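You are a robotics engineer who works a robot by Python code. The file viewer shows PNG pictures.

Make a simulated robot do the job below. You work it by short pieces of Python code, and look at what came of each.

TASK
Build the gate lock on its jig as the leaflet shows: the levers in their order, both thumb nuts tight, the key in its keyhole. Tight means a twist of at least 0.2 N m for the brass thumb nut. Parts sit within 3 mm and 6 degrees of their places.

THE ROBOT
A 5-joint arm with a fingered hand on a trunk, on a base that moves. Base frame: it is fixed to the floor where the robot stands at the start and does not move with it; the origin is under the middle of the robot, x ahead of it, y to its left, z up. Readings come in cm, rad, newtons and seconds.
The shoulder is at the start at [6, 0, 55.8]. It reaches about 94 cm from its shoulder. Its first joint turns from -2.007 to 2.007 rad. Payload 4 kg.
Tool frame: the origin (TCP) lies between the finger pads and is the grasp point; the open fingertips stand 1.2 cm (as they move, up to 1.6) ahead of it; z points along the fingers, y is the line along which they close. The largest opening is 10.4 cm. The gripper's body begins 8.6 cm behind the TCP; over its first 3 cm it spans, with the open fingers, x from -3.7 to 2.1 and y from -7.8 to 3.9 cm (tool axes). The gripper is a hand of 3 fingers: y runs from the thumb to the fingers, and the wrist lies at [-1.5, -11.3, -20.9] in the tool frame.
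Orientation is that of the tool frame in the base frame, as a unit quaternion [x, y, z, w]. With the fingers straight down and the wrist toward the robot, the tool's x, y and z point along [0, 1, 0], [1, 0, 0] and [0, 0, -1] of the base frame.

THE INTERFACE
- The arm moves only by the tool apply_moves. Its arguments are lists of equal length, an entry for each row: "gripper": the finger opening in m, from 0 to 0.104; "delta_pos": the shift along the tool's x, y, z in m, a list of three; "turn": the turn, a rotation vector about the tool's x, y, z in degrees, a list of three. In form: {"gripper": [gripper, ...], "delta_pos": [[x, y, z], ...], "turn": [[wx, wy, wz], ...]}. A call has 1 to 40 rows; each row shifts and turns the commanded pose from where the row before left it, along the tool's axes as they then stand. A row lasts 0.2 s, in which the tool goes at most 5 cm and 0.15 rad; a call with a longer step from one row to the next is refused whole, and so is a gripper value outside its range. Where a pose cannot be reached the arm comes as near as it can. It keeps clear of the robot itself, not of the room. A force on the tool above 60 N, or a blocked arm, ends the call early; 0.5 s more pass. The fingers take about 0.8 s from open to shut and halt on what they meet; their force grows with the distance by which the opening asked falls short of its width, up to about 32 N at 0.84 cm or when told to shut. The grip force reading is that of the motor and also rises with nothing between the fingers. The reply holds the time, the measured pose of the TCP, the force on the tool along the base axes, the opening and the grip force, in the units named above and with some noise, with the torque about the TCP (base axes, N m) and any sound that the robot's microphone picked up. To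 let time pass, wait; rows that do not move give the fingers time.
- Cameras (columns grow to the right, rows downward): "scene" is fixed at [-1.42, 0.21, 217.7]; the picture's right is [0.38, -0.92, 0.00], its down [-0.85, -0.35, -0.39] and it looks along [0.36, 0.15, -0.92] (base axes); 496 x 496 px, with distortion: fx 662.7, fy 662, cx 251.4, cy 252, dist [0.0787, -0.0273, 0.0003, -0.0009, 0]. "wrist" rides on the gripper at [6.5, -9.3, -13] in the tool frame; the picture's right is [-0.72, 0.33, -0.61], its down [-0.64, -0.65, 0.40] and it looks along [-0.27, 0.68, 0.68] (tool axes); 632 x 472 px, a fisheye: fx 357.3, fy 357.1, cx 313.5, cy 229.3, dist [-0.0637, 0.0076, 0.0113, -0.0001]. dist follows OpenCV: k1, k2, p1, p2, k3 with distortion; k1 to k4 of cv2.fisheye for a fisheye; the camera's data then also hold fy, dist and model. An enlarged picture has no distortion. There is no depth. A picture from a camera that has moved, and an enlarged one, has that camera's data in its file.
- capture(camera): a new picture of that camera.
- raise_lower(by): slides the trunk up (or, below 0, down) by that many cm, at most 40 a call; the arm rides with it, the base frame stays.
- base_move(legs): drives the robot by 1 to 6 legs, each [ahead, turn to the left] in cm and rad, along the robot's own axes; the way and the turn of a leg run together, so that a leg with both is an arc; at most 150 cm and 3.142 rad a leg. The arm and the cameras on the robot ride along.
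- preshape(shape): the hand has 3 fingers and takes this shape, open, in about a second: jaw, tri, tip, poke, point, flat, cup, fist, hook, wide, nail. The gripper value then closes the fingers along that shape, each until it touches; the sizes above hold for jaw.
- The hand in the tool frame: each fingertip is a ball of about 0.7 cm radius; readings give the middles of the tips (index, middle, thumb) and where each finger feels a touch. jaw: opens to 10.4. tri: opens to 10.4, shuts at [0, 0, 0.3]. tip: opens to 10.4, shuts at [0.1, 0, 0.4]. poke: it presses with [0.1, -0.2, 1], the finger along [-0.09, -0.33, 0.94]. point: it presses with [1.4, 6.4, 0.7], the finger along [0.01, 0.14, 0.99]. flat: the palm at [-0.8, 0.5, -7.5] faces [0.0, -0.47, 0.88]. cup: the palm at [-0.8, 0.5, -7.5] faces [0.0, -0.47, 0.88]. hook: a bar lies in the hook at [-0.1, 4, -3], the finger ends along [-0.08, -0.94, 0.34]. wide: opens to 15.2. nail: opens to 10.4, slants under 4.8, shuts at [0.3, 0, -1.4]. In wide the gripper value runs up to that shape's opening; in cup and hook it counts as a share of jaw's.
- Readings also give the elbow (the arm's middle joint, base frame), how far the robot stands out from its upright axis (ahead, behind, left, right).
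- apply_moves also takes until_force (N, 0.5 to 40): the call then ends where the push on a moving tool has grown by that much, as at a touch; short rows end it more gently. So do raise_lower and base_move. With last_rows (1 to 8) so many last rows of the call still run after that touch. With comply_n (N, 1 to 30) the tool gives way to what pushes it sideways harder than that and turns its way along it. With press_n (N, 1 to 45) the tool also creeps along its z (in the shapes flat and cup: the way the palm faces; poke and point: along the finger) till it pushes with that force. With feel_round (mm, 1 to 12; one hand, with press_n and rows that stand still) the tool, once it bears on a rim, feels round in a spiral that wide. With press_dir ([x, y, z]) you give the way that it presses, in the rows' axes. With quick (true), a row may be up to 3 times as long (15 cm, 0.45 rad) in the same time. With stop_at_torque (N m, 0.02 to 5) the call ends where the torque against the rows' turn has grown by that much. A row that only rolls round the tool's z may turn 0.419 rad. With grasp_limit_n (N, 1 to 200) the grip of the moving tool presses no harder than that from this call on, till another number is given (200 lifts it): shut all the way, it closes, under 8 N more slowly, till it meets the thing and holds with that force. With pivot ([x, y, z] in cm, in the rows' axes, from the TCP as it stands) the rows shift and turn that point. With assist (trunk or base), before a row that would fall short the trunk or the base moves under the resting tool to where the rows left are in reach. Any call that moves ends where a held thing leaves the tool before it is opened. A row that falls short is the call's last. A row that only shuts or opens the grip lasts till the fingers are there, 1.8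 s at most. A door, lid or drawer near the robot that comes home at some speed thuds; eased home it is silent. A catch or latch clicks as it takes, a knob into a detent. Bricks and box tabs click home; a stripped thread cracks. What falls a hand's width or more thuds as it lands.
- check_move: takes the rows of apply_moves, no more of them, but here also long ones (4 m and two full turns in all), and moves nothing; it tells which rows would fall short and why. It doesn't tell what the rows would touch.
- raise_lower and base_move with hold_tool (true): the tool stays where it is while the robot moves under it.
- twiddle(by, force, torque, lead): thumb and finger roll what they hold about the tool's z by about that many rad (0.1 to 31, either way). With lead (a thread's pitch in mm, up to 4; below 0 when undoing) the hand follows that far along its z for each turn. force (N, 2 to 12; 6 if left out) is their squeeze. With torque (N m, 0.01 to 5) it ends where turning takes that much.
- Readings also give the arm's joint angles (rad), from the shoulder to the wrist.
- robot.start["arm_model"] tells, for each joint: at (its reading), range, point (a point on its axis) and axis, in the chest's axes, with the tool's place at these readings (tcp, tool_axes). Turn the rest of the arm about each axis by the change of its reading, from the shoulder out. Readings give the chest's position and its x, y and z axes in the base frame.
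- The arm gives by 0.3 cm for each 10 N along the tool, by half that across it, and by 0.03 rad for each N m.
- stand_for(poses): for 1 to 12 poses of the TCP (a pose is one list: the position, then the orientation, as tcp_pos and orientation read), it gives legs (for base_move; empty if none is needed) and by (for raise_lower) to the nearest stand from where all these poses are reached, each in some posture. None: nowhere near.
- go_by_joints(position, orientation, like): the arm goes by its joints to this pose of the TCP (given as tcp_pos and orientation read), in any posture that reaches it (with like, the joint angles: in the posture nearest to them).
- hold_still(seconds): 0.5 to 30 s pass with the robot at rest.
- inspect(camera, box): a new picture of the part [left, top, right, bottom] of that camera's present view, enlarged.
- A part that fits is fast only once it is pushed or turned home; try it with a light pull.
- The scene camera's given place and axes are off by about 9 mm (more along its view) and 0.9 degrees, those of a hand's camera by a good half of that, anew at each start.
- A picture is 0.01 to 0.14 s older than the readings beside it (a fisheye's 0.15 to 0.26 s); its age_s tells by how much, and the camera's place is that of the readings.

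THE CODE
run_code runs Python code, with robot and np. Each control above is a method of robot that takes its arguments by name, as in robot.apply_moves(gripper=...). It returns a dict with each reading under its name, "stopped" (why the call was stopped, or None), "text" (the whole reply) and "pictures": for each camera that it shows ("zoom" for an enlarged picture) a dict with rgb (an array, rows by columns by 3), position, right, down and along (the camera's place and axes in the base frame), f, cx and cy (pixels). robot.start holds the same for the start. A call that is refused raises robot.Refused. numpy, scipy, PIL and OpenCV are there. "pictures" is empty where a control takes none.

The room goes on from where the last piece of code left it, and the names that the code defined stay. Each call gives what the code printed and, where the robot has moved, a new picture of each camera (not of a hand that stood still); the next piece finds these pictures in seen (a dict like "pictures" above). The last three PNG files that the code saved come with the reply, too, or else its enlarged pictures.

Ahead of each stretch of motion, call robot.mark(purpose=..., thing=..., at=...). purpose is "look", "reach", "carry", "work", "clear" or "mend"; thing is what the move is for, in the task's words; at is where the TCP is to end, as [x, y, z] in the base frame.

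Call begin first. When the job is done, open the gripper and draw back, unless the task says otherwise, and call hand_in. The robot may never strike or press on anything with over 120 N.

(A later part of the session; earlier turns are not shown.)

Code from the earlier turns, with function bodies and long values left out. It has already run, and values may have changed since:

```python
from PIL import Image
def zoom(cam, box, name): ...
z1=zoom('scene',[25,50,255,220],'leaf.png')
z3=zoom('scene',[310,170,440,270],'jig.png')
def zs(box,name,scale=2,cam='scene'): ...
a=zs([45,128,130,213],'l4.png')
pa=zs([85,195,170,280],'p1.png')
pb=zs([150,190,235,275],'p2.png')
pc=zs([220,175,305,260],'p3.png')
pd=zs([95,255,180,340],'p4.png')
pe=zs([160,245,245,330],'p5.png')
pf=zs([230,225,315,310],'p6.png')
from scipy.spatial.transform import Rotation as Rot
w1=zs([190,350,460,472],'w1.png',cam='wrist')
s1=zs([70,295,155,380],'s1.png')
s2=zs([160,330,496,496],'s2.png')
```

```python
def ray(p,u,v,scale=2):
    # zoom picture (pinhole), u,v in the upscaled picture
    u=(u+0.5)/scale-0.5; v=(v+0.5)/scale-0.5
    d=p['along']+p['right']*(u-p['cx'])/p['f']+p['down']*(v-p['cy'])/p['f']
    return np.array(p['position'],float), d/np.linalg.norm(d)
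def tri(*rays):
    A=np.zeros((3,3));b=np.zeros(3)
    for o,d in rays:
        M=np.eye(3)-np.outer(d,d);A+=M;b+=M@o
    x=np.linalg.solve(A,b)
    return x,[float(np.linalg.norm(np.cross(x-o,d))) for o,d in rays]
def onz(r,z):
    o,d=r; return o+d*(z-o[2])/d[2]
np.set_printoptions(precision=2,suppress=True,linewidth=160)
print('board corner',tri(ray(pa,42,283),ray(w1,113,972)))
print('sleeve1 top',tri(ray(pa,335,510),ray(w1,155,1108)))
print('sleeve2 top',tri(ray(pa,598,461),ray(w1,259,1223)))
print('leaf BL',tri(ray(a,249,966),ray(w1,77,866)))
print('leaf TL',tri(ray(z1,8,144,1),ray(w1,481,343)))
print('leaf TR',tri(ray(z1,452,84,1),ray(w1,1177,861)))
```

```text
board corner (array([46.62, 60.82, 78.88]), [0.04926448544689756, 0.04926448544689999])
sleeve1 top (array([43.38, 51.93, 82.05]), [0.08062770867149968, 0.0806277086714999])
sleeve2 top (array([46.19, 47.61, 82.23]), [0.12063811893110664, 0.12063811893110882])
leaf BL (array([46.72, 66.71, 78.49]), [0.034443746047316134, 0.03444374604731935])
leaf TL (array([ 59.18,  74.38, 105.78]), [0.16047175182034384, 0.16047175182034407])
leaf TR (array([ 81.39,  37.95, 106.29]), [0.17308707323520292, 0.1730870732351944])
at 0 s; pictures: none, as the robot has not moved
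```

```python
Z=78.8
e1=onz(ray(s1,0,688),78.3); e2=onz(ray(s2,990,292),78.3)
print('edge',e1,e2); u=(e2-e1); u/=np.linalg.norm(u); n=np.array([-u[1],u[0],0]); print('u',u,'n',n,np.degrees(np.arctan2(n[1],n[0])))
def B(p): return np.array([p@u,p@n,p[2]])
print('edge',B(e1),B(e2))
pts={'plate h1':(pf,443,772,.3),'plate h2':(pf,384,117,.3),'plate c1':(pf,312,835,.3),'plate c2':(pf,584,790,.3),'plate c3':(pf,178,115,.3),
'nutR':(pf,614,286,1.2),'shimR a':(pf,771,535,.1),'shimR b':(pf,713,767,.1),
'bolt h1':(pe,414,682,.6),'bolt h2':(pe,689,627,.6),'bolt end':(pe,940,565,1.5),
'orange piv':(pe,445,322,1),'orange sq':(pe,696,274,1),'red piv':(pd,155,127,1),'red sq':(pd,408,78,1),'blue piv':(pd,191,400,1),'blue sq':(pd,448,351,1),
'green piv':(pd,698,303,1),'green sq':(pd,952,254,1),'yellow piv':(pb,509,696,1),'yellow sq':(pb,757,649,1),'purple piv':(pb,368,309,1),'purple sq':(pb,126,367,1),
'shimA a':(pb,200,491,.1),'shimA b':(pb,447,469,.1),'shimB a':(pb,315,603,.1),'shimB b':(pb,560,558,.1),'shimC a':(pb,756,190,.8),'shimC b':(pc,181,320,.8),'shimD a':(pc,380,284,.8),'shimD b':(pc,618,240,.8),
'cover h1':(pd,439,651,4),'cover h2':(pe,217,742,4),'cover k':(pd,705,627,4),'nutL':(pa,699,708,1.2),'key':(pc,478,470,6),'slv1':(pa,335,510,3.4),'slv2':(pa,598,461,3.4)}
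for k,(p,x,y,h) in pts.items(): print(k,B(onz(ray(p,x,y),Z+h)))
print('jig pins',B(onz(ray(z3,142,251,1),80.5)),B(onz(ray(z3,367,231,1),80.5)))
print('floor wall',B(onz(ray(s2,895,520),0)),B(onz(ray(s2,990,810),0)))
print('floor bench',B(onz(ray(s2,865,525),0)),B(onz(ray(s2,412,606),0)))
print('robot',B(np.array([0,0,0.])))
```

```text
edge [16.88 49.67 78.3 ] [ 70.87 -29.07  78.3 ]
u [ 0.57 -0.82  0.  ] n [0.82 0.57 0.  ] 34.43796674132379
edge [-31.42  42.01  78.3 ] [64.05 42.01 78.3 ]
plate h1 [12.94 46.8  79.1 ]
plate h2 [14.79 60.41 79.1 ]
plate c1 [10.24 46.08 79.1 ]
plate c2 [15.49 45.89 79.1 ]
plate c3 [10.82 61.3  79.1 ]
nutR [18.27 55.56 80.  ]
shimR a [20.21 50.29 78.9 ]
shimR b [18.02 45.9  78.9 ]
bolt h1 [-3.25 47.22 79.4 ]
bolt h2 [ 2.01 47.22 79.4 ]
bolt end [ 6.85 47.13 80.3 ]
orange piv [-1.39 54.1  79.8 ]
orange sq [ 3.49 54.07 79.8 ]
red piv [-20.73  59.86  79.8 ]
red sq [-15.84  59.86  79.8 ]
blue piv [-20.76  54.18  79.8 ]
blue sq [-15.87  54.15  79.8 ]
green piv [-11.09  54.13  79.8 ]
green sq [-6.2  54.11 79.8 ]
yellow piv [-1.4 59.8 79.8]
yellow sq [ 3.49 59.78 79.8 ]
purple piv [-2.68 68.62 79.8 ]
purple sq [-7.57 68.35 79.8 ]
shimA a [-6.61 65.81 78.9 ]
shimA b [-1.75 65.27 78.9 ]
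shimB a [-4.78 62.95 78.9 ]
shimB b [ 0.1 62.9 78.9]
shimC a [ 5.35 69.72 79.6 ]
shimC b [10.25 69.71 79.6 ]
shimD a [14.33 69.68 79.6 ]
shimD b [19.23 69.66 79.6 ]
cover h1 [-16.52  47.2   82.8 ]
cover h2 [-6.92 45.65 82.8 ]
cover k [-11.7   46.64  82.8 ]
nutL [-12.31  60.52  80.  ]
key [14.75 62.7  84.8 ]
slv1 [-18.35  65.07  82.2 ]
slv2 [-13.27  65.05  82.2 ]
jig pins [34.27 59.26 80.5 ] [47.82 57.74 80.5 ]
floor wall [80.39 42.07  0.  ] [79.84  9.65  0.  ]
floor bench [76.88 42.23  0.  ] [24.57 43.89  0.  ]
robot [0. 0. 0.]
at 0 s; pictures: none, as the robot has not moved
```

```python
AM=robot.start['arm_model']
q0=np.array(AM['at']); PT=np.array(AM['point']); AX=np.array(AM['axis']); ACT=[0,1,3,5,6]
T0=np.eye(4); U_,S_,V_=np.linalg.svd(np.array(AM['tool_axes']).T); T0[:3,:3]=U_@V_; T0[:3,3]=AM['tcp']
def fk_chest(q):
    T=np.eye(4)
    for j in ACT:
        a=AX[j]/np.linalg.norm(AX[j]); R=Rot.from_rotvec(a*(q[j]-q0[j])).as_matrix()
        M=np.eye(4); M[:3,:3]=R; M[:3,3]=PT[j]-R@PT[j]; T=T@M
    return T@T0
q=np.array([0,0.3,0,1.2,0,0.998,0]); print(fk_chest(q))
print('roll axis in tool',T0[:3,:3].T@AX[6]*100, 'J4 pt',T0[:3,:3].T@(PT[5]-T0[:3,3]),'J5 pt',T0[:3,:3].T@(PT[6]-T0[:3,3]))
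print(np.linalg.norm(PT[3]-PT[1]),np.linalg.norm(PT[5]-PT[3]))
g1=zs([0,330,250,496],'g1.png')
g2=zs([150,390,370,496],'g2.png')
g3=zs([248,262,288,302],'g3.png')
```

```text
[[-0.    1.   -0.   66.  ]
 [ 1.    0.    0.    1.51]
 [ 0.   -0.   -1.   16.61]
 [ 0.    0.    0.    1.  ]]
roll axis in tool [-0.01 60.17 79.86] J4 pt [ -1.52 -11.35 -20.92] J5 pt [ -1.52  -7.13 -15.33]
34.14502599208266 35.652535674198546
at 0 s; pictures: g1.png, g2.png, g3.png
```

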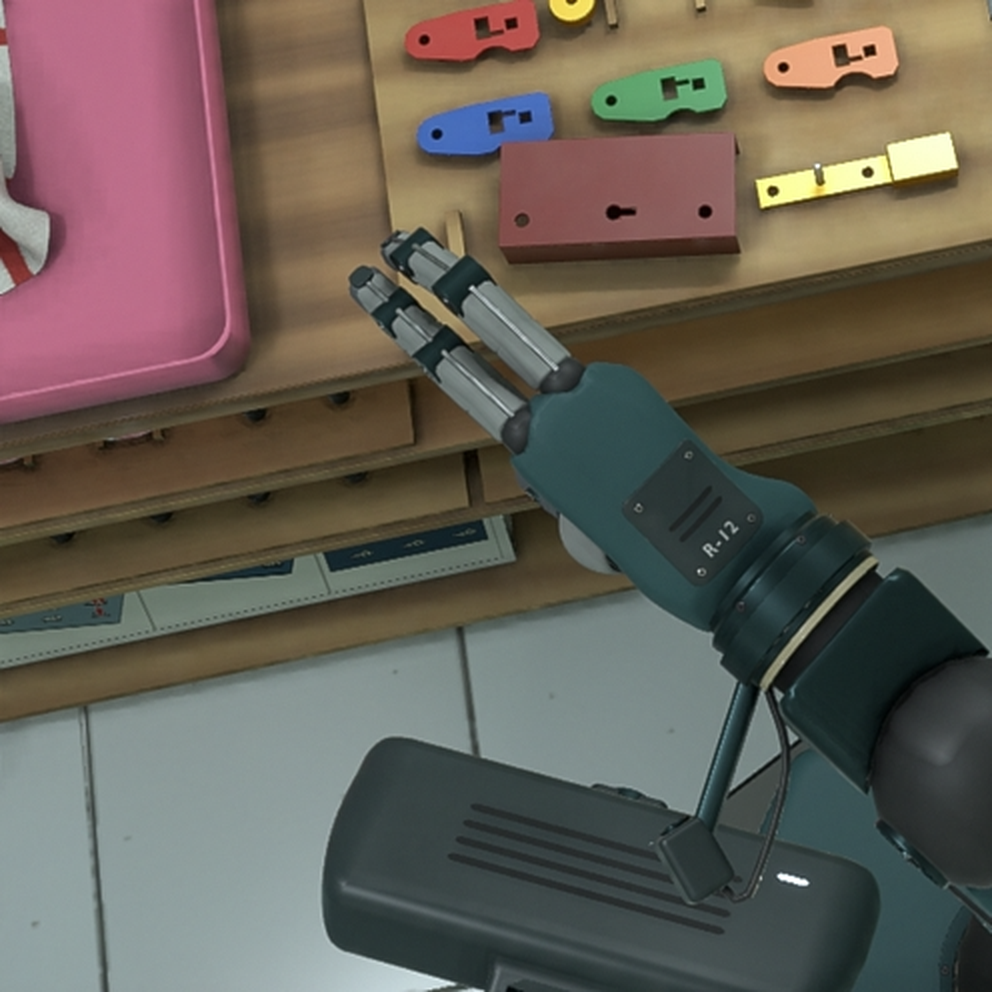

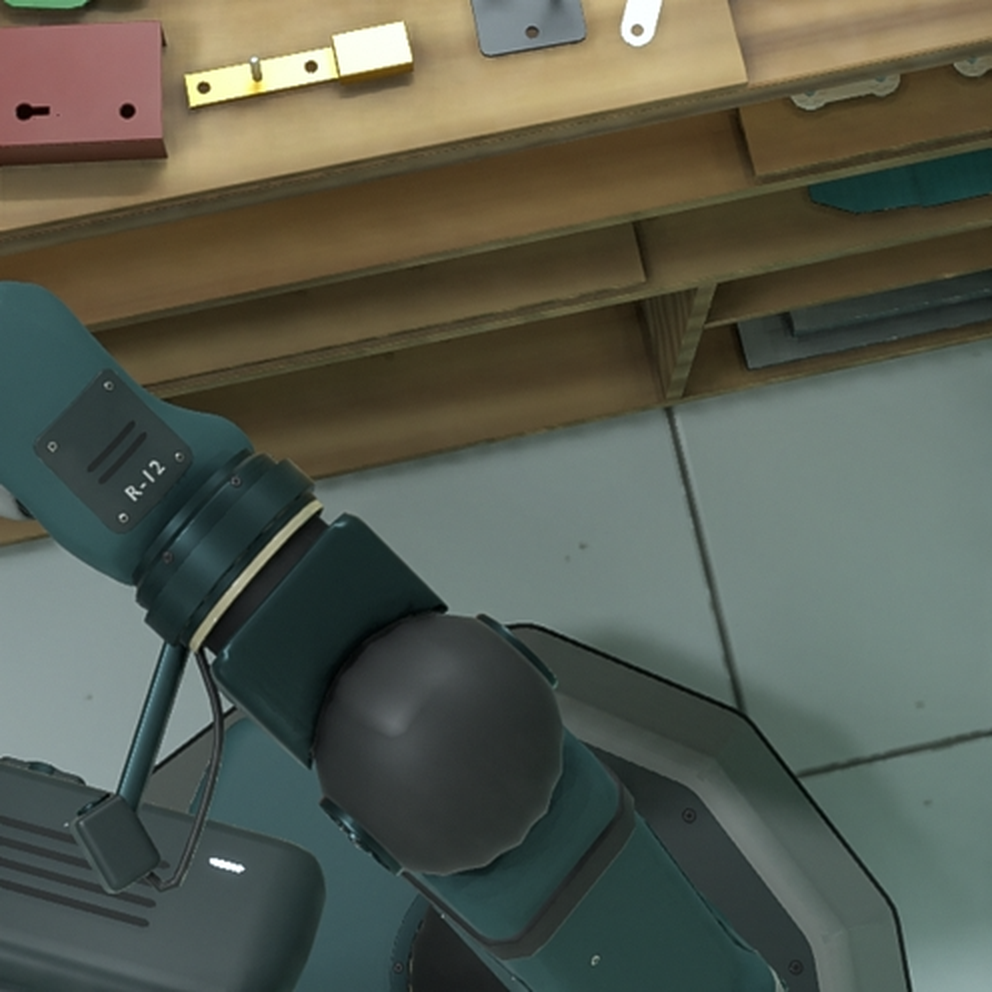

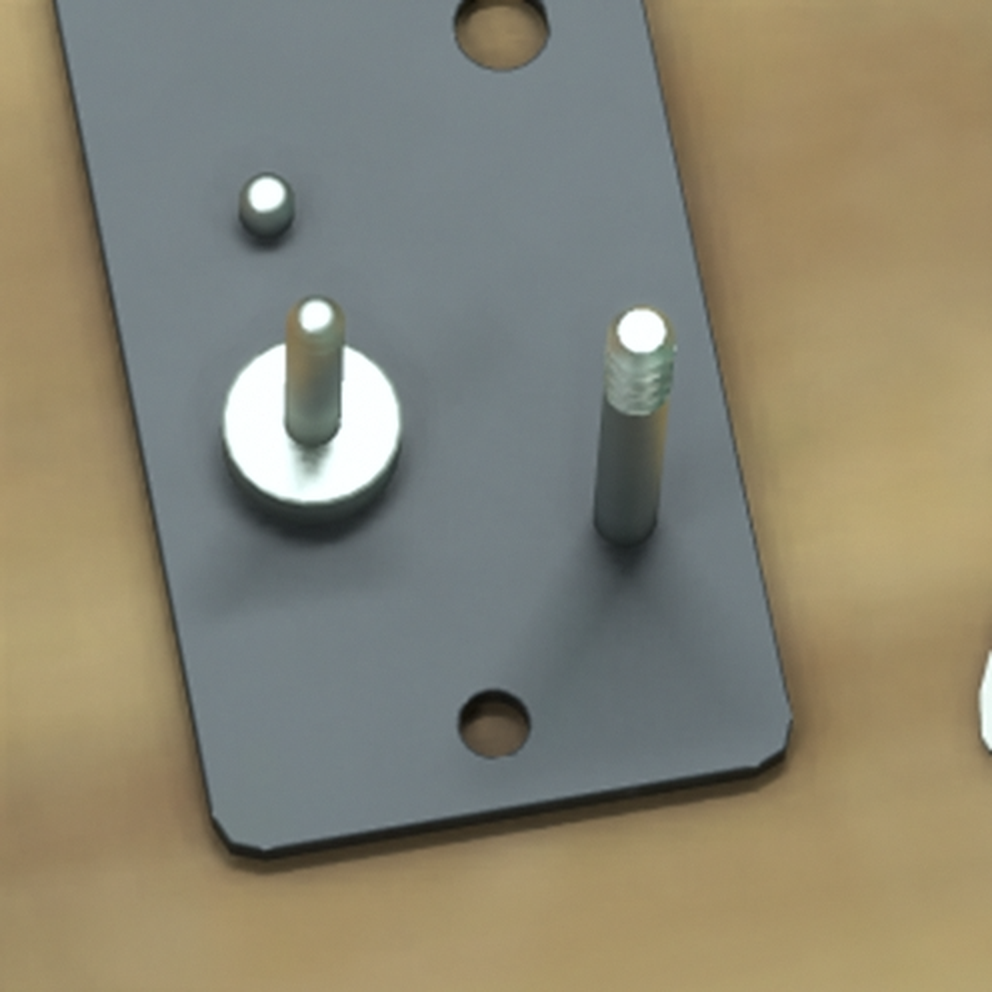

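```python
for px in [(530,625),(745,712),(895,908)]:
    print([ (onz(ray(g2,*px),z)[:2].round(1), round(np.linalg.norm(onz(ray(g2,*px),z)[:2]),1)) for z in (5,15)])
print('head',[onz(ray(g1,330,880),z) for z in (100,115,130)],[onz(ray(g1,880,900),z) for z in (100,115,130)])
RB=np.array([u,n,[0,0,1.]]).T   # bench->base
def W(p): return RB@np.array(p,float)
def Rtool(yaw,tau=0,beta=0):
    # yaw: closing axis y, deg ccw from n ; tau: tilt about y ; beta: tilt about x
    R0=np.array([[-1,0,0],[0,1,0],[0,0,-1.]]).T
    return RB@Rot.from_euler('z',yaw,degrees=True).as_matrix()@R0@Rot.from_euler('y',tau,degrees=True).as_matrix()@Rot.from_euler('x',beta,degrees=True).as_matrix()
def pose(p,R): return list(map(float,W(p)))+list(map(float,Rot.from_matrix(R).as_quat()))
for nm,ps in [('bolt',[pose([1,47,80],Rtool(0))]),('plate88',[pose([13,53.6,80],Rtool(88))]),('plate43',[pose([13,53.6,80],Rtool(43))]),('flip',[pose([40,61,83],Rtool(180))])]:
    try:
        r=robot.stand_for(poses=ps); print(nm,{k:v for k,v in r.items() if k not in('pictures',)})
    except Exception as e: print(nm,e)
```

```text
[(array([30.7,  8. ]), np.float64(31.7)), (array([29.2,  7.7]), np.float64(30.2))]
[(array([30.9, -7.8]), np.float64(31.9)), (array([29.4, -7.4]), np.float64(30.3))]
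[(array([ 22.8, -21.5]), np.float64(31.3)), (array([ 21.7, -20.5]), np.float64(29.8))]
head [array([ -3.52,  29.7 , 100.  ]), array([ -3.25,  25.94, 115.  ]), array([ -2.99,  22.18, 130.  ])] [array([  4.57,   8.01, 100.  ]), array([  3.81,   7.01, 115.  ]), array([  3.05,   6.02, 130.  ])]
bolt {'stopped': None, 'text': 'legs: []\nby: 0.0', 'legs': [], 'by': 0.0}
plate88 {'stopped': None, 'text': 'legs: None\nby: None', 'legs': None, 'by': None}
plate43 {'stopped': None, 'text': 'legs: None\nby: None', 'legs': None, 'by': None}
flip {'stopped': None, 'text': 'legs: None\nby: None', 'legs': None, 'by': None}
at 0 s; pictures: scene, wrist
```

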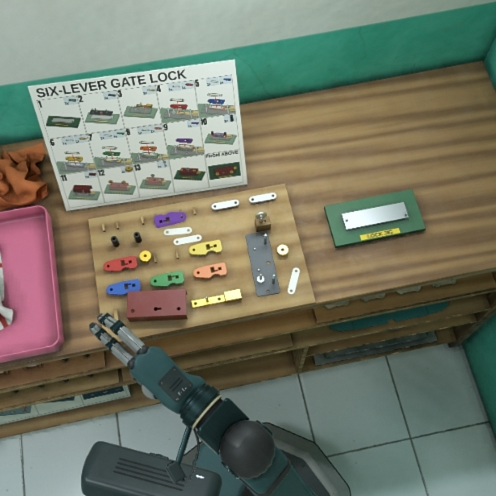

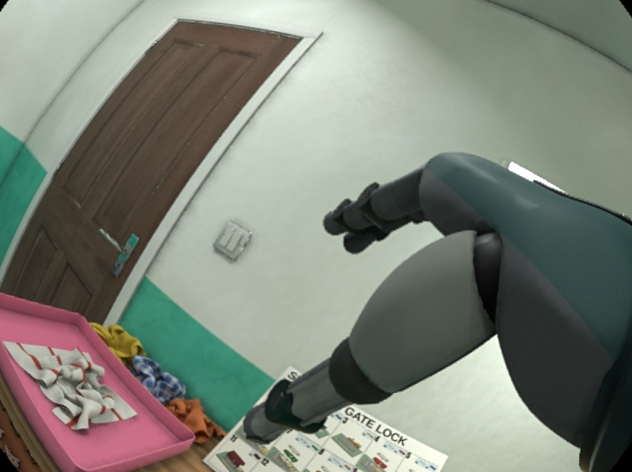

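```python
S=robot.start
def cur_T(r):
    T=np.eye(4); T[:3,:3]=Rot.from_quat(r['orientation']).as_matrix(); T[:3,3]=r['tcp_pos']; return T
def rel(Ta,Tb):
    D=np.linalg.inv(Ta)@Tb
    return list(map(float,D[:3,3]/100)), list(map(float,np.degrees(Rot.from_matrix(D[:3,:3]).as_rotvec())))
def ik2(rad,dz,pitch):
    # J4 point at radial rad, height dz above the shoulder; elbow up
    L1,L2=34.145,35.6525
    d=np.hypot(rad,dz); c=(d*d-L1*L1-L2*L2)/(2*L1*L2)
    if abs(c)>1: return None
    e=np.arccos(c); s=np.arctan2(rad,dz)-np.arctan2(L2*np.sin(e),L1+L2*np.cos(e))
    return s,e,pitch-s-e
CH=np.eye(4); CH[:3,3]=S['chest position']
for j1 in (-1.25,-1.57,-1.8,1.57):
  for rad in (42,55,64):
    s,e,w=ik2(rad-11.35,82+20.92-55.87,2.498)
    Tt=CH@fk_chest([j1,s,0,e,0,w,0])
    d,t=rel(cur_T(S),Tt)
    r=robot.check_move(gripper=[0.1],delta_pos=[d],turn=[t])
    print(j1,rad,np.round([s,e,w],2),Tt[:3,3],r['text'])
```

```text
-1.25 42 [-0.07  1.27  1.3 ] [18.48 42.34 85.46] would fall short: row 1 (row 1: joint 2 at its end (1 is at the shoulder); short by 36.3 cm and 0.925 rad; another posture of the arm reaches the last pose; with assist the robot looks for a place from which the rows are in reach)
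fingertips at the last pose, as now bent (base frame): [[19.8, 47.9, 85.2], [21.5, 47.4, 85.1], [16.7, 36.6, 85.3]]
-1.25 55 [0.33 0.81 1.36] [22.43 54.23 83.88] every row is in reach
fingertips at the last pose, as now bent (base frame): [[23.8, 59.8, 83.6], [25.4, 59.3, 83.5], [20.6, 48.5, 83.7]]
Traceback (most recent call last):
  File "code11", line 17, in <module>
    s,e,w=ik2(rad-11.35,82+20.92-55.87,2.498)
    ^^^^^
TypeError: cannot unpack non-iterable NoneType object
at 0 s; pictures: scene, wrist
```

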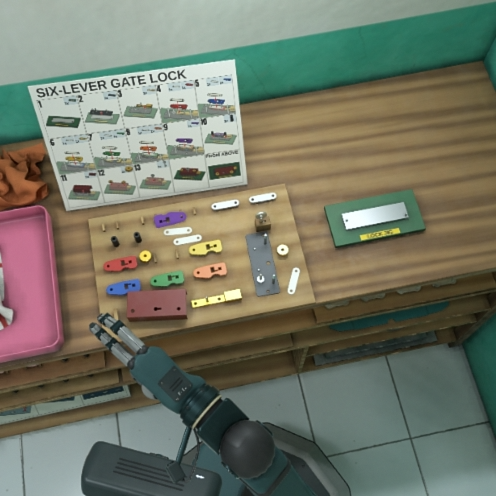

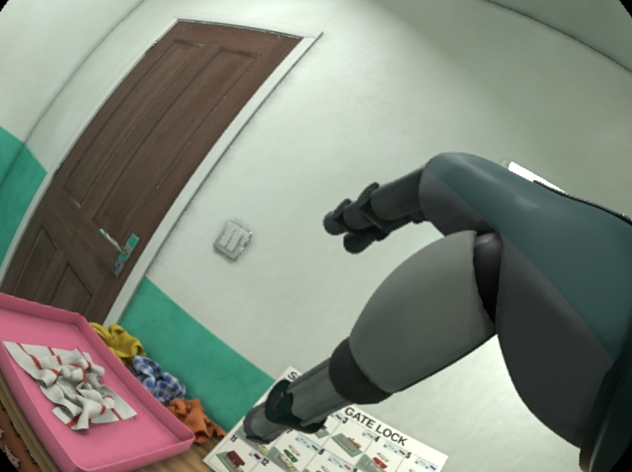

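```python
def ik2(rad,dz,pitch):
    L1,L2=34.145,35.6525
    d=np.hypot(rad,dz); c=(d*d-L1*L1-L2*L2)/(2*L1*L2)
    if abs(c)>1: return None
    e=np.arccos(c); s=np.arctan2(rad,dz)-np.arctan2(L2*np.sin(e),L1+L2*np.cos(e))
    q2=s-0.1095; q3=(s+e)+0.105-q2
    return q2,q3,pitch-q2-q3
for j1 in (-1.57,-1.8,1.57):
  for rad,zz in ((42,70),(55,70),(64,60),(50,45),(50,30)):
    s,e,w=ik2(rad-11.35,zz+20.92-55.87,2.496)
    Tt=CH@fk_chest([j1,s,0,e,0,w,0])
    Tm=CH@fk_chest([-0.6,*np.array([0.33,0,0.81,0,1.36,0])])
    d0,t0=rel(cur_T(S),CH@fk_chest([-1.25,0.33,0,0.81,0,1.36,0]))
    d,t=rel(CH@fk_chest([-1.25,0.33,0,0.81,0,1.36,0]),Tt)
    r=robot.check_move(gripper=[0.1]*2,delta_pos=[d0,d],turn=[t0,t])
    print(j1,rad,np.round([s,e,w],2),Tt[:3,3],r['text'].split('\n')[0])
```

```text
-1.57 42 [-0.26  1.9   0.86] [ 4.51 41.96 70.  ] every row is in reach
-1.57 55 [0.13 1.5  0.87] [ 4.52 54.96 70.  ] every row is in reach
-1.57 64 [0.42 1.38 0.7 ] [ 4.53 63.96 60.01] every row is in reach
-1.57 50 [0.21 2.14 0.14] [ 4.52 49.96 45.  ] every row is in reach
-1.57 50 [ 0.58  2.17 -0.25] [ 4.52 49.96 30.01] every row is in reach
-1.8 42 [-0.26  1.9   0.86] [-5.02 40.52 70.  ] every row is in reach
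-1.8 55 [0.13 1.5  0.87] [-7.98 53.18 70.  ] every row is in reach
-1.8 64 [0.42 1.38 0.7 ] [-10.02  61.94  60.  ] every row is in reach
-1.8 50 [0.21 2.14 0.14] [-6.84 48.31 45.  ] every row is in reach
-1.8 50 [ 0.58  2.17 -0.25] [-6.84 48.31 30.01] every row is in reach
1.57 42 [-0.26  1.9   0.86] [  7.53 -42.02  69.99] would fall short: row 2 (row 2: the arm can't take that pose from this posture; short by 97.0 cm and 2.793 rad; another posture of the arm reaches the last pose; with assist the robot looks for a place from which the rows are in reach)
1.57 55 [0.13 1.5  0.87] [  7.55 -55.02  69.99] would fall short: row 2 (row 2: the arm can't take that pose from this posture; short by 108.5 cm and 2.793 rad; another posture of the arm reaches the last pose; with assist the robot looks for a place from which the rows are in reach)
1.57 64 [0.42 1.38 0.7 ] [  7.55 -64.02  59.99] would fall short: row 2 (row 2: the arm can't take that pose from this posture; short by 118.9 cm and 2.775 rad; another posture of the arm reaches the last pose; with assist the robot looks for a place from which the rows are in reach)
1.57 50 [0.21 2.14 0.14] [  7.54 -50.02  44.99] would fall short: row 2 (row 2: the arm can't take that pose from this posture; short by 109.6 cm and 2.793 rad; another posture of the arm reaches the last pose; with assist the robot looks for a place from which the rows are in reach)
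1.57 50 [ 0.58  2.17 -0.25] [  7.54 -50.01  30.  ] would fall short: row 2 (row 2: the arm can't take that pose from this posture; short by 115.7 cm and 2.775 rad; another posture of the arm reaches the last pose; with assist the robot looks for a place from which the rows are in reach)
at 0 s; pictures: scene, wrist
```

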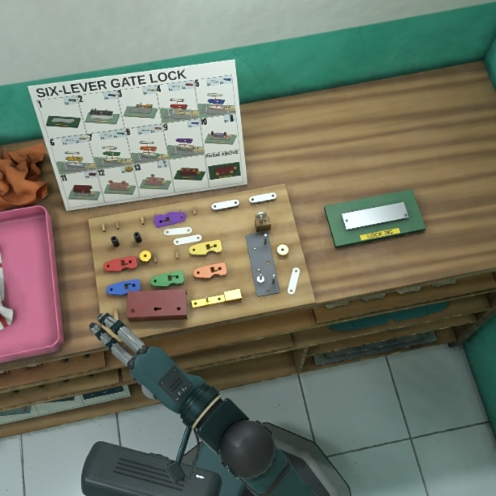

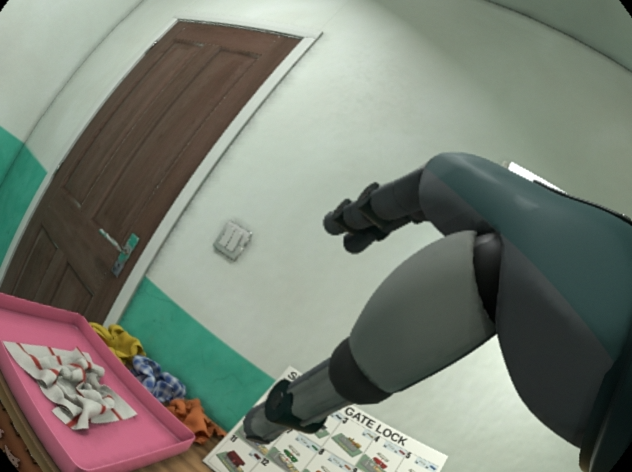

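```python
def proj(p,X,scale=2):
    d=np.array(X,float)-p['position']; z=d@p['along']
    return np.array([(d@p['right']/z*p['f']+p['cx']+0.5)*scale-0.5,(d@p['down']/z*p['f']+p['cy']+0.5)*scale-0.5])
T=cur_T(S)
for t in S['fingertips']:
    X=T[:3,:3]@np.array(t)+T[:3,3]; print(X,proj(s1,X),proj(w1,X))
X=T[:3,:3]@np.array([-1.52,-11.35,-20.92])+T[:3,3]; print('wrist',X,proj(g2,X))
X=T[:3,:3]@np.array([6.5,-9.3,-13])+T[:3,3]; print('cam',X,proj(g1,X))
P={'h1':(443,772,.25),'h2':(384,117,.25),'kh':(445,443,.25),'sL':(505,674,.25),'sR':(410,212,.25),'boss':(357,631,.75),'p1':(336,533,.25),'p2':(287,283,.25),'eL1':(309,815,.25),'eL2':(179,132,.25),'eR1':(583,775,.25),'eR2':(441,90,.25)}
Q={k:B(onz(ray(pf,x,y),Z+h)) for k,(x,y,h) in P.items()}
ex=Q['sR']-Q['sL']; ex/=np.linalg.norm(ex); ey=np.array([-ex[1],ex[0],0]); print(np.degrees(np.arctan2(ex[1],ex[0])))
for k,v in Q.items(): print(k,v,np.round([(v-Q['kh'])@ex,(v-Q['kh'])@ey],2))
def height(p,px,base):
    o,d=ray(p,*px); b=W(base); 
    x,res=tri((o,d),(b,np.array([0,0,1.]))); return x[2]-Z,res[0]
print('studL top',height(pf,(512,586),Q['sL']),'studR',height(pf,(415,115),Q['sR']),'piv',height(pf,(359,579),Q['boss']))
```

```text
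[ 14.25  31.55 125.8 ] [233.18 459.97] [ 615.94 -207.24]
[ 15.91  31.19 125.73] [324.22 352.02] [ 684.53 -148.55]
[ 11.9   25.53 116.04] [720.98 995.3 ] [332.85 517.19]
wrist [  7.64   5.18 122.75] [420.31 769.96]
cam [  2.19  15.1  120.99] [641.01 838.59]
88.19858562571022
h1 [12.95 46.82 79.05] [-6.63  1.3 ]
h2 [14.79 60.43 79.05] [ 7.03 -0.11]
kh [14.46 53.41 79.05] [0. 0.]
sL [14.54 48.51 79.05] [-4.89 -0.24]
sR [14.85 58.32 79.05] [ 4.93 -0.24]
boss [11.91 49.78 79.55] [-3.71  2.43]
p1 [11.99 52.02 79.05] [-1.47  2.42]
p2 [12.17 57.34 79.05] [3.86 2.41]
eL1 [10.27 46.5  79.05] [-7.03  3.96]
eL2 [10.77 60.95 79.05] [7.43 3.92]
eR1 [15.54 46.21 79.05] [-7.16 -1.31]
eR2 [16.02 60.77 79.05] [ 7.41 -1.33]
studL top (np.float64(4.918745500587235), 0.0057725202399429194) studR (np.float64(4.8213463320583685), 0.004251413079694852) piv (np.float64(3.5008278370707444), 0.001313224612219781)
at 0 s; pictures: none, as the robot has not moved
```

```python
from scipy.optimize import least_squares
A_T=np.array([0,0.6017,0.7986]); J4_T=np.array([-1.52,-11.35,-20.92])
THU=np.arctan2(u[1],u[0])
class St: pass
st=St(); st.r=S; st.grip=0.104; st.log=[]
def upd(r,show=True):
    st.r=r; st.log.append({k:v for k,v in r.items() if k!='pictures'})
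    if show: brief(r)
    return r
def chestT(r=None):
    r=r or st.r; C=np.eye(4); C[:3,:3]=np.array(r['chest axes']).T; C[:3,3]=r['chest position']
    a,b,c=np.linalg.svd(C[:3,:3]); C[:3,:3]=a@c; return C
def basepose(r=None):
    C=chestT(r); p=B(C[:3,3]); return np.array([p[0],p[1],np.arctan2(C[1,0],C[0,0])-THU])
def ypr(R):
    R0=np.array([[-1,0,0],[0,1,0],[0,0,-1.]]).T
    M=RB.T@R; yaw=np.degrees(np.arctan2(-M[0,1],M[1,1]))
    E=(Rot.from_euler('z',yaw,degrees=True).as_matrix()@R0).T@M
    beta=np.degrees(np.arcsin(E[2,1])); tau=np.degrees(np.arctan2(-E[2,0]/np.cos(np.radians(beta)),E[0,0]))
    return np.array([yaw,tau,beta])
def brief(r):
    T=cur_T(r); b=basepose(r)
    print('t',r['time'],'tcpB',B(T[:3,3]),'ytb',ypr(T[:3,:3]),'F',B(np.array(r['contact_force'])),'w',r['grip_width'],'gf',r['grasp_force'],'base',b[:2],round(np.degrees(b[2]),2),'stop',r['stopped'])
    known=('time','tcp_pos','orientation','contact_force','grip_width','grasp_force','shape','elbow','trunk travel','robot x','stands out','chest','joint angles','torque')
    ex=[l for l in r['text'].split('\n') if not l.startswith(known)]
    print('   ',' | '.join(ex))
def shoulder_for(pB,R,nsh):
    j=B(W(pB)+R@J4_T); a=B(R@A_T); h=a[:2]/np.linalg.norm(a[:2]); s=(j[1]-nsh)/h[1]
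    return j[0]-s*h[0], s, np.degrees(np.arctan2(-h[0],h[1])), j[2]
for tau in (-36,-38,-40,38):
    print(tau,Rtool(-1.8,tau).T@np.array([0,0,1]),shoulder_for([14.2,52.3,82.3],Rtool(-1.8,tau),6.5),shoulder_for([40.5,56.8,84],Rtool(-90.5,tau),5))
def sim_legs(b,legs):
    x,y,t=b; out=[]
    for s,f in legs:
        for i in range(20):
            x+=s/20*np.cos(t+f/40)*np.sinc(f/40/np.pi); y+=s/20*np.sin(t+f/40)*np.sinc(f/40/np.pi); t+=f/20; out.append((x,y,t))
    return np.array(out)
brief(S)
```

```text
-36 [-0.59  0.   -0.81] (np.float64(-26.172515203104318), np.float64(45.27293473228443), np.float64(-39.758925572172764), np.float64(100.11806910580846)) (np.float64(108.52193144326152), np.float64(-101.23810344026141), np.float64(-128.45892557217277), np.float64(101.81806910580846))
-38 [-0.62  0.   -0.79] (np.float64(-28.16029423374932), np.float64(46.17767339272271), np.float64(-41.05329667645263), np.float64(99.72099040794762)) (np.float64(105.69062551642432), np.float64(-99.42475309028585), np.float64(-129.75329667645263), np.float64(101.42099040794763))
-40 [-0.64  0.   -0.77] (np.float64(-30.101529776501383), np.float64(47.08299288780628), np.float64(-42.26859229637266), np.float64(99.30268691677256)) (np.float64(103.17155848869538), np.float64(-97.8903002514092), np.float64(-130.96859229637266), np.float64(101.00268691677256))
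38 [ 0.62  0.   -0.79] (np.float64(53.969347638366585), np.float64(42.846190715302185), np.float64(37.453296676452624), np.float64(97.84937952295762)) (np.float64(-18.092305006711264), np.float64(60.42185384305371), np.float64(-51.246703323547365), np.float64(99.54937952295762))
t 0.0 tcpB [-15.79  26.98 121.1 ] ytb [ 28.89  10.47 -56.72] F [0.7  0.13 0.9 ] w 10.35 gf 0.0 base [ 0.02 -0.03] 55.56 stop None
    fingertips: [[0.59, 5.76, 0.33], [-1.1, 5.93, 0.41], [0.0, -5.93, 0.19]]
at 0 s; pictures: none, as the robot has not moved
```

```python
def plan_legs(b,goal,form):
    # form: function params->legs
    def f(x):
        e=sim_legs(b,form(x))[-1]-goal; e[2]*=50; return e
    s=least_squares(f,form.x0); return [[float(a),float(c)] for a,c in form(s.x)]
goal=np.array([45.3,4.2,np.radians(22)])
form=lambda x:[[0,x[0]],[x[1],0],[10,x[2]]]; form.x0=[-.9,35,.35]
legs=plan_legs(basepose(),goal,form); print(legs)
robot.mark(purpose='reach',thing='lock plate',at=list(map(float,W([14.2,52.3,82.3]))))
upd(robot.raise_lower(by=34))
upd(robot.base_move(legs=legs))
print(st.r['text'])
```

```text
[[0.0, -0.9122873131911475], [35.62556525965185, 0.0], [10.0, 0.32651932916340465]]
t 4.5 tcpB [-15.65  26.87 155.  ] ytb [ 28.93  10.42 -56.63] F [-0.13  0.33  0.1 ] w 10.35 gf 0.1 base [-0.09  0.08] 55.56 stop None
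    fingertips: [[0.59, 5.76, 0.33], [-1.1, 5.93, 0.41], [0.0, -5.93, 0.19]]
t 10.2 tcpB [ 46.74  35.44 155.07] ytb [ -4.58  10.38 -56.68] F [-0.55  0.26 -0.4 ] w 10.35 gf 0.1 base [45.01  4.39] 21.97 stop None
    fingertips: [[0.59, 5.76, 0.33], [-1.1, 5.93, 0.41], [0.0, -5.93, 0.19]]
time: 10.2
tcp_pos: [55.66, -18.51, 155.07]
orientation: [0.402, 0.78, 0.449, 0.168]
contact_force: [-0.1, 0.6, -0.4]
torque: [-0.02, -0.02, -0.03]
grip_width: 10.35
grasp_force: 0.1
shape: jaw
fingertips: [[0.59, 5.76, 0.33], [-1.1, 5.93, 0.41], [0.0, -5.93, 0.19]]
joint angles: [-1.253, -0.311, 0.0, 0.764, 0.0, 1.047, 0.099]
elbow: [28.81, -42.3, 123.29]
trunk travel left (down, up): [-41.1, 57.9]
robot x, y, heading: [29.36, -34.98, -0.582]
stands out: [28.6, 28.6, 32.6, 32.6]
chest position: [29.08, -34.64, 89.79]
chest axes: [[0.833, -0.5533, 0.0006], [0.5533, 0.833, 0.0], [-0.0005, 0.0004, 1.0]]
at 10 s; pictures: scene, wrist
```

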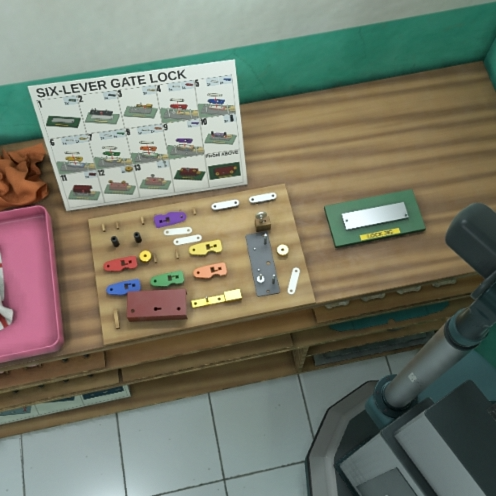

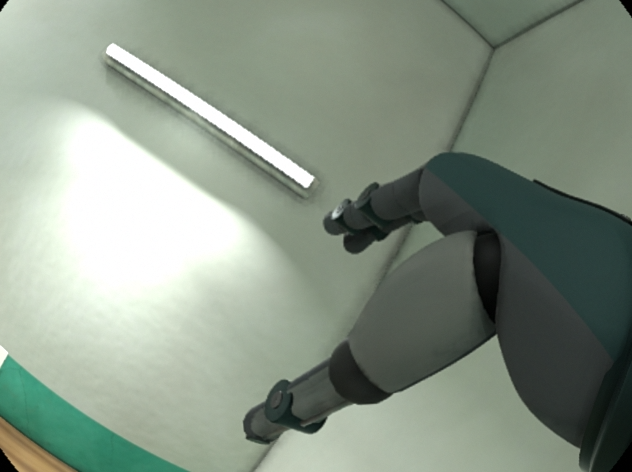

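```python
QLIM=np.array(AM['range'])
def ik5(pW,Rdes,C=None,q_init=None,wyaw=1.0):
    C=chestT() if C is None else C
    qi=np.array(st.r['joint angles'] if q_init is None else q_init,float)
    def full(x):
        q=np.zeros(7); q[ACT]=x; return q
    def f(x):
        T=C@fk_chest(full(x)); e=Rot.from_matrix(T[:3,:3]@Rdes.T).as_rotvec()*np.array([1,1,wyaw])
        return np.r_[(T[:3,3]-pW)*10,e*10]
    s=least_squares(f,qi[ACT]); q=full(s.x); return q,C@fk_chest(q)
def rows_of(Ts,T_from):
    dp=[];tn=[]
    for T in Ts:
        d,t=rel(T_from,T); dp.append(d); tn.append(t); T_from=T
    return dp,tn
def jpath(qa,qb,C=None,vmax=4.5,wmax=0.135,ease=True):
    C=chestT() if C is None else C
    for N in range(1,60):
        s=np.arange(N+1)/N
        if ease and N>3: s=0.6*s+0.4*(3*s*s-2*s**3)
        Ts=[C@fk_chest(qa+(qb-qa)*x) for x in s]
        if all(np.linalg.norm(a[:3,3]-b[:3,3])<=vmax and Rot.from_matrix(a[:3,:3].T@b[:3,:3]).magnitude()<=wmax for a,b in zip(Ts,Ts[1:])): return Ts
qa=np.array(st.r['joint angles'])
print('fk err',(chestT()@fk_chest(qa))[:3,3]-cur_T(st.r)[:3,3])
qb,Tb=ik5(W([14.2+4,52.3-2,82.3+20]),Rtool(-1.8,35),q_init=[-1.8,.3,0,1.4,0,.6,.5]); print(qb,ypr(Tb[:3,:3]))
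qc,Tc=ik5(W([14.2,52.3,82.3]),Rtool(-1.8,35),q_init=qb); print(qc,ypr(Tc[:3,:3]))
Ts=jpath(qa,qb); Ts2=jpath(qb,qc)
dp,tn=rows_of(Ts[1:]+Ts2[1:],Ts[0]); print(len(dp))
print(robot.check_move(gripper=[0.104]*len(dp),delta_pos=dp,turn=tn)['text'])
REF={}
for nm,bx in {'jig':[335,178,418,261],'plate':[230,222,313,305],'key':[220,175,303,258],'a':[85,195,168,278],'b':[150,190,233,273],'c':[95,255,178,338],'d':[160,245,243,328],'e':[295,170,378,253],'f':[365,170,448,253]}.items():
    REF[nm]=robot.inspect(camera='scene',box=bx)['pictures']['zoom']
def save(p,name,scale=2):
    im=Image.fromarray(p['rgb']); im.resize((im.width*scale,im.height*scale),Image.LANCZOS).save(name)
save(REF['jig'],'r1.png'); save(REF['c'],'r2.png')
h=zs([330,190,496,496],'h.png')
```

```text
fk err [ 0.06 -0.01  0.02]
[-1.76 -0.05  0.    1.87  0.    0.46  0.83] [-3.36 33.86 -0.81]
[-1.8   0.3   0.    2.06  0.   -0.08  0.86] [-2.11 34.78 -0.17]
24
would fall short: row 5, 6, 7, 8, 9, 10, 11, 12, 13, 14, 15, 16, 17, 18, 19, 20, 21, 22, 23, 24 (row 5: the arm would meet the robot's body; short by 2.1 cm and 0.035 rad; another posture of the arm reaches the last pose; with assist the robot looks for a place from which the rows are in reach)
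fingertips at the last pose, as now bent (base frame): [[55.7, 21.5, 82.5], [56.5, 20.4, 81.5], [46.1, 14.8, 82.2]]
at 10 s; pictures: scene, wrist, r1.png, r2.png, h.png
```

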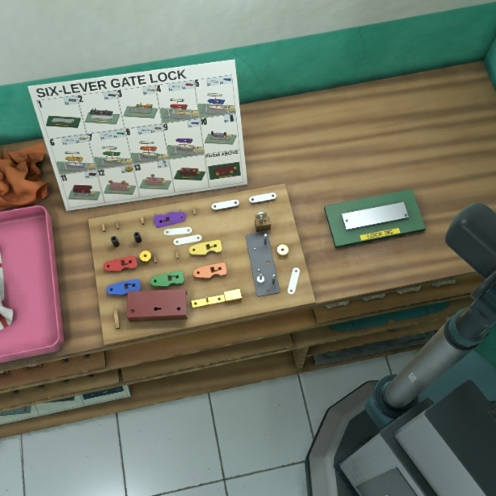

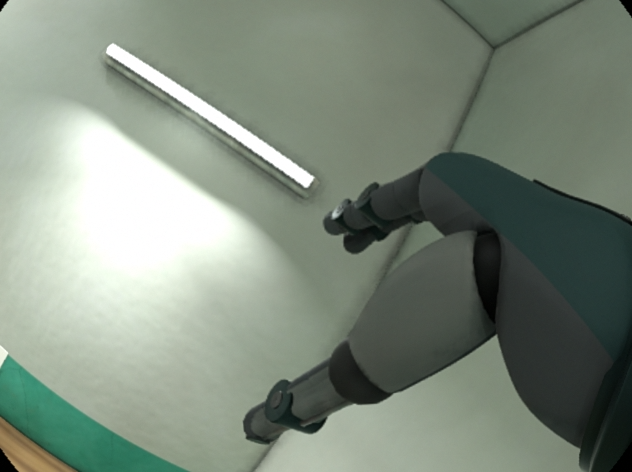

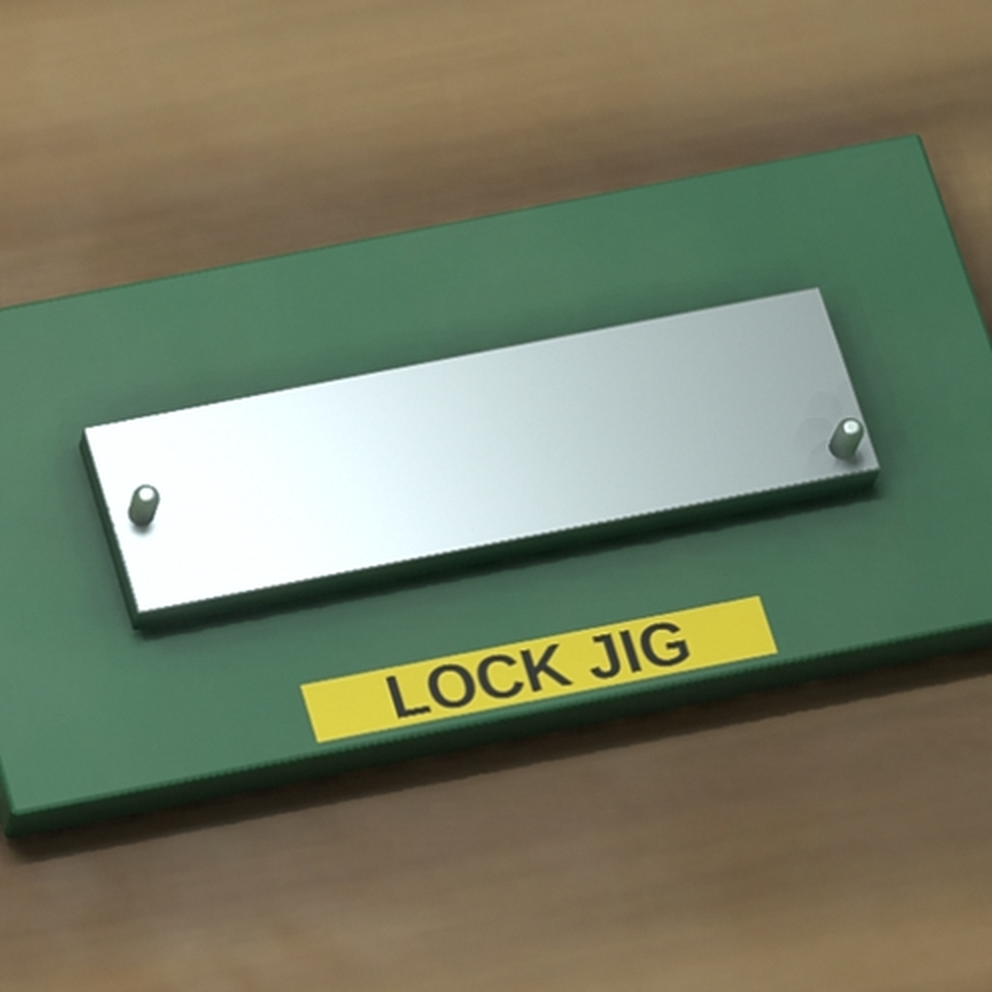

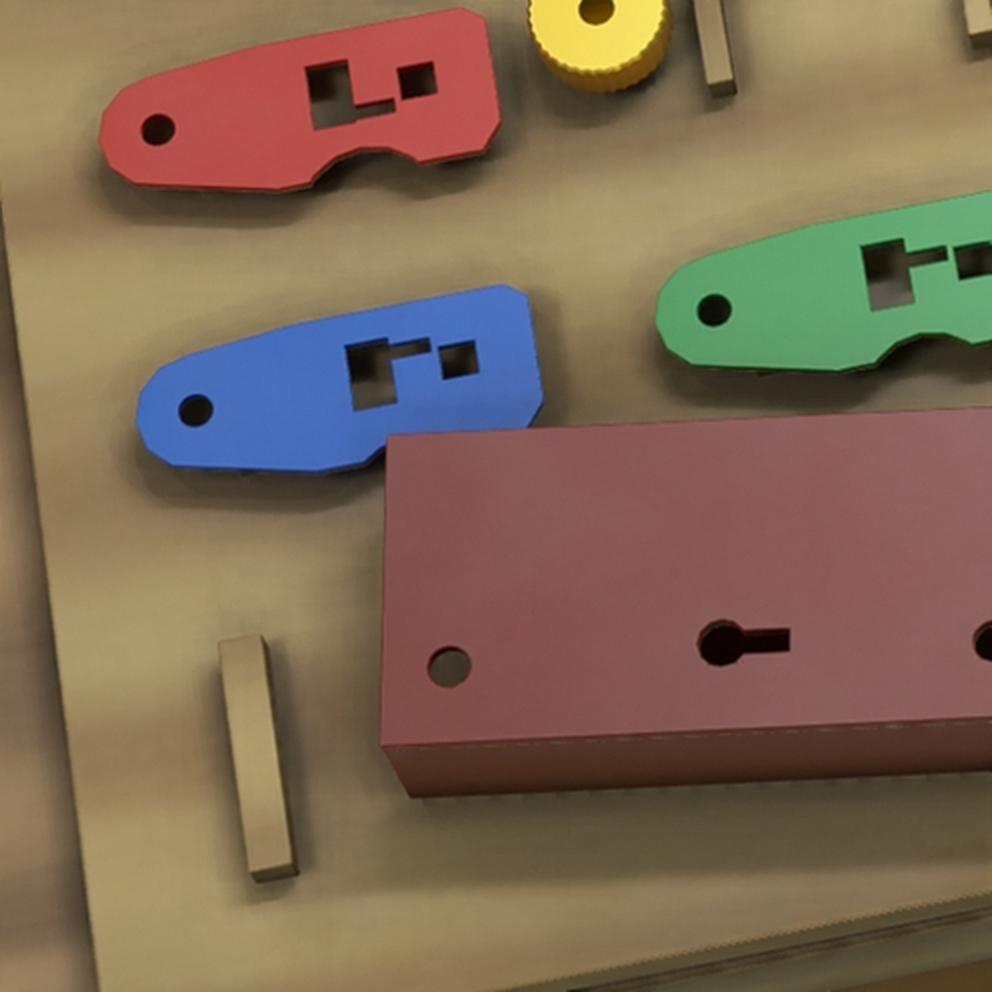

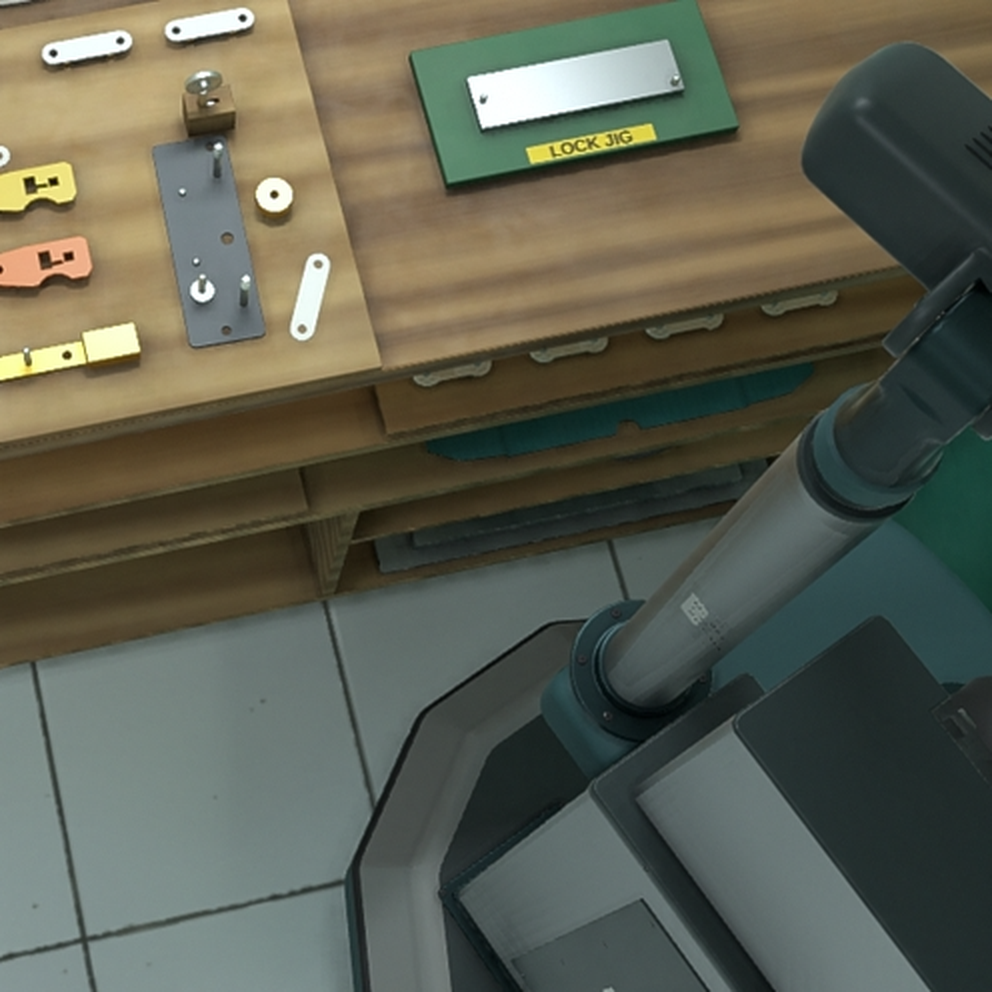

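```python
C0=chestT(S); C1=chestT()
def toloc(C,r,dz):
    o,d=r; Ci=C.copy(); Ci[2,3]=dz
    return Ci[:3,:3].T@(o-Ci[:3,3]), Ci[:3,:3].T@d
for dz in (0,34):
    print(dz,tri(toloc(C0,ray(g1,350,840),0),toloc(C1,ray(h,865,105),dz)))
    print(dz,tri(toloc(C0,ray(g1,450,857),0),toloc(C1,ray(h,965,143),dz)))
def chk(qs):
    Ts=[chestT()@fk_chest(qs[0])]
    for a,b in zip(qs,qs[1:]): Ts+=jpath(np.array(a,float),np.array(b,float))[1:]
    dp,tn=rows_of(Ts[1:],Ts[0])
    if len(dp)>40: 
        dp,tn=rows_of(Ts[2::2],Ts[0])
    return len(dp),robot.check_move(gripper=[0.104]*len(dp),delta_pos=dp,turn=tn)['text'].split('\n')[0]
qm=qb.copy(); qm[0]=-1.1
print(chk([qa,qm]))
print(chk([qa,qm,qb,qc]))
```

```text
0 (array([ -1.32,  23.92, 139.25]), [3.9454082775669157, 3.945408277566931])
0 (array([ -0.63,  20.27, 141.89]), [3.717397417044372, 3.7173974170443618])
34 (array([ -1.75,  27.62, 107.61]), [0.16607761197604196, 0.16607761197604598])
34 (array([ -0.8 ,  23.6 , 109.47]), [0.15834758755438005, 0.1583475875543791])
(17, 'every row is in reach')
(33, 'every row is in reach')
at 10 s; pictures: scene, wrist
```

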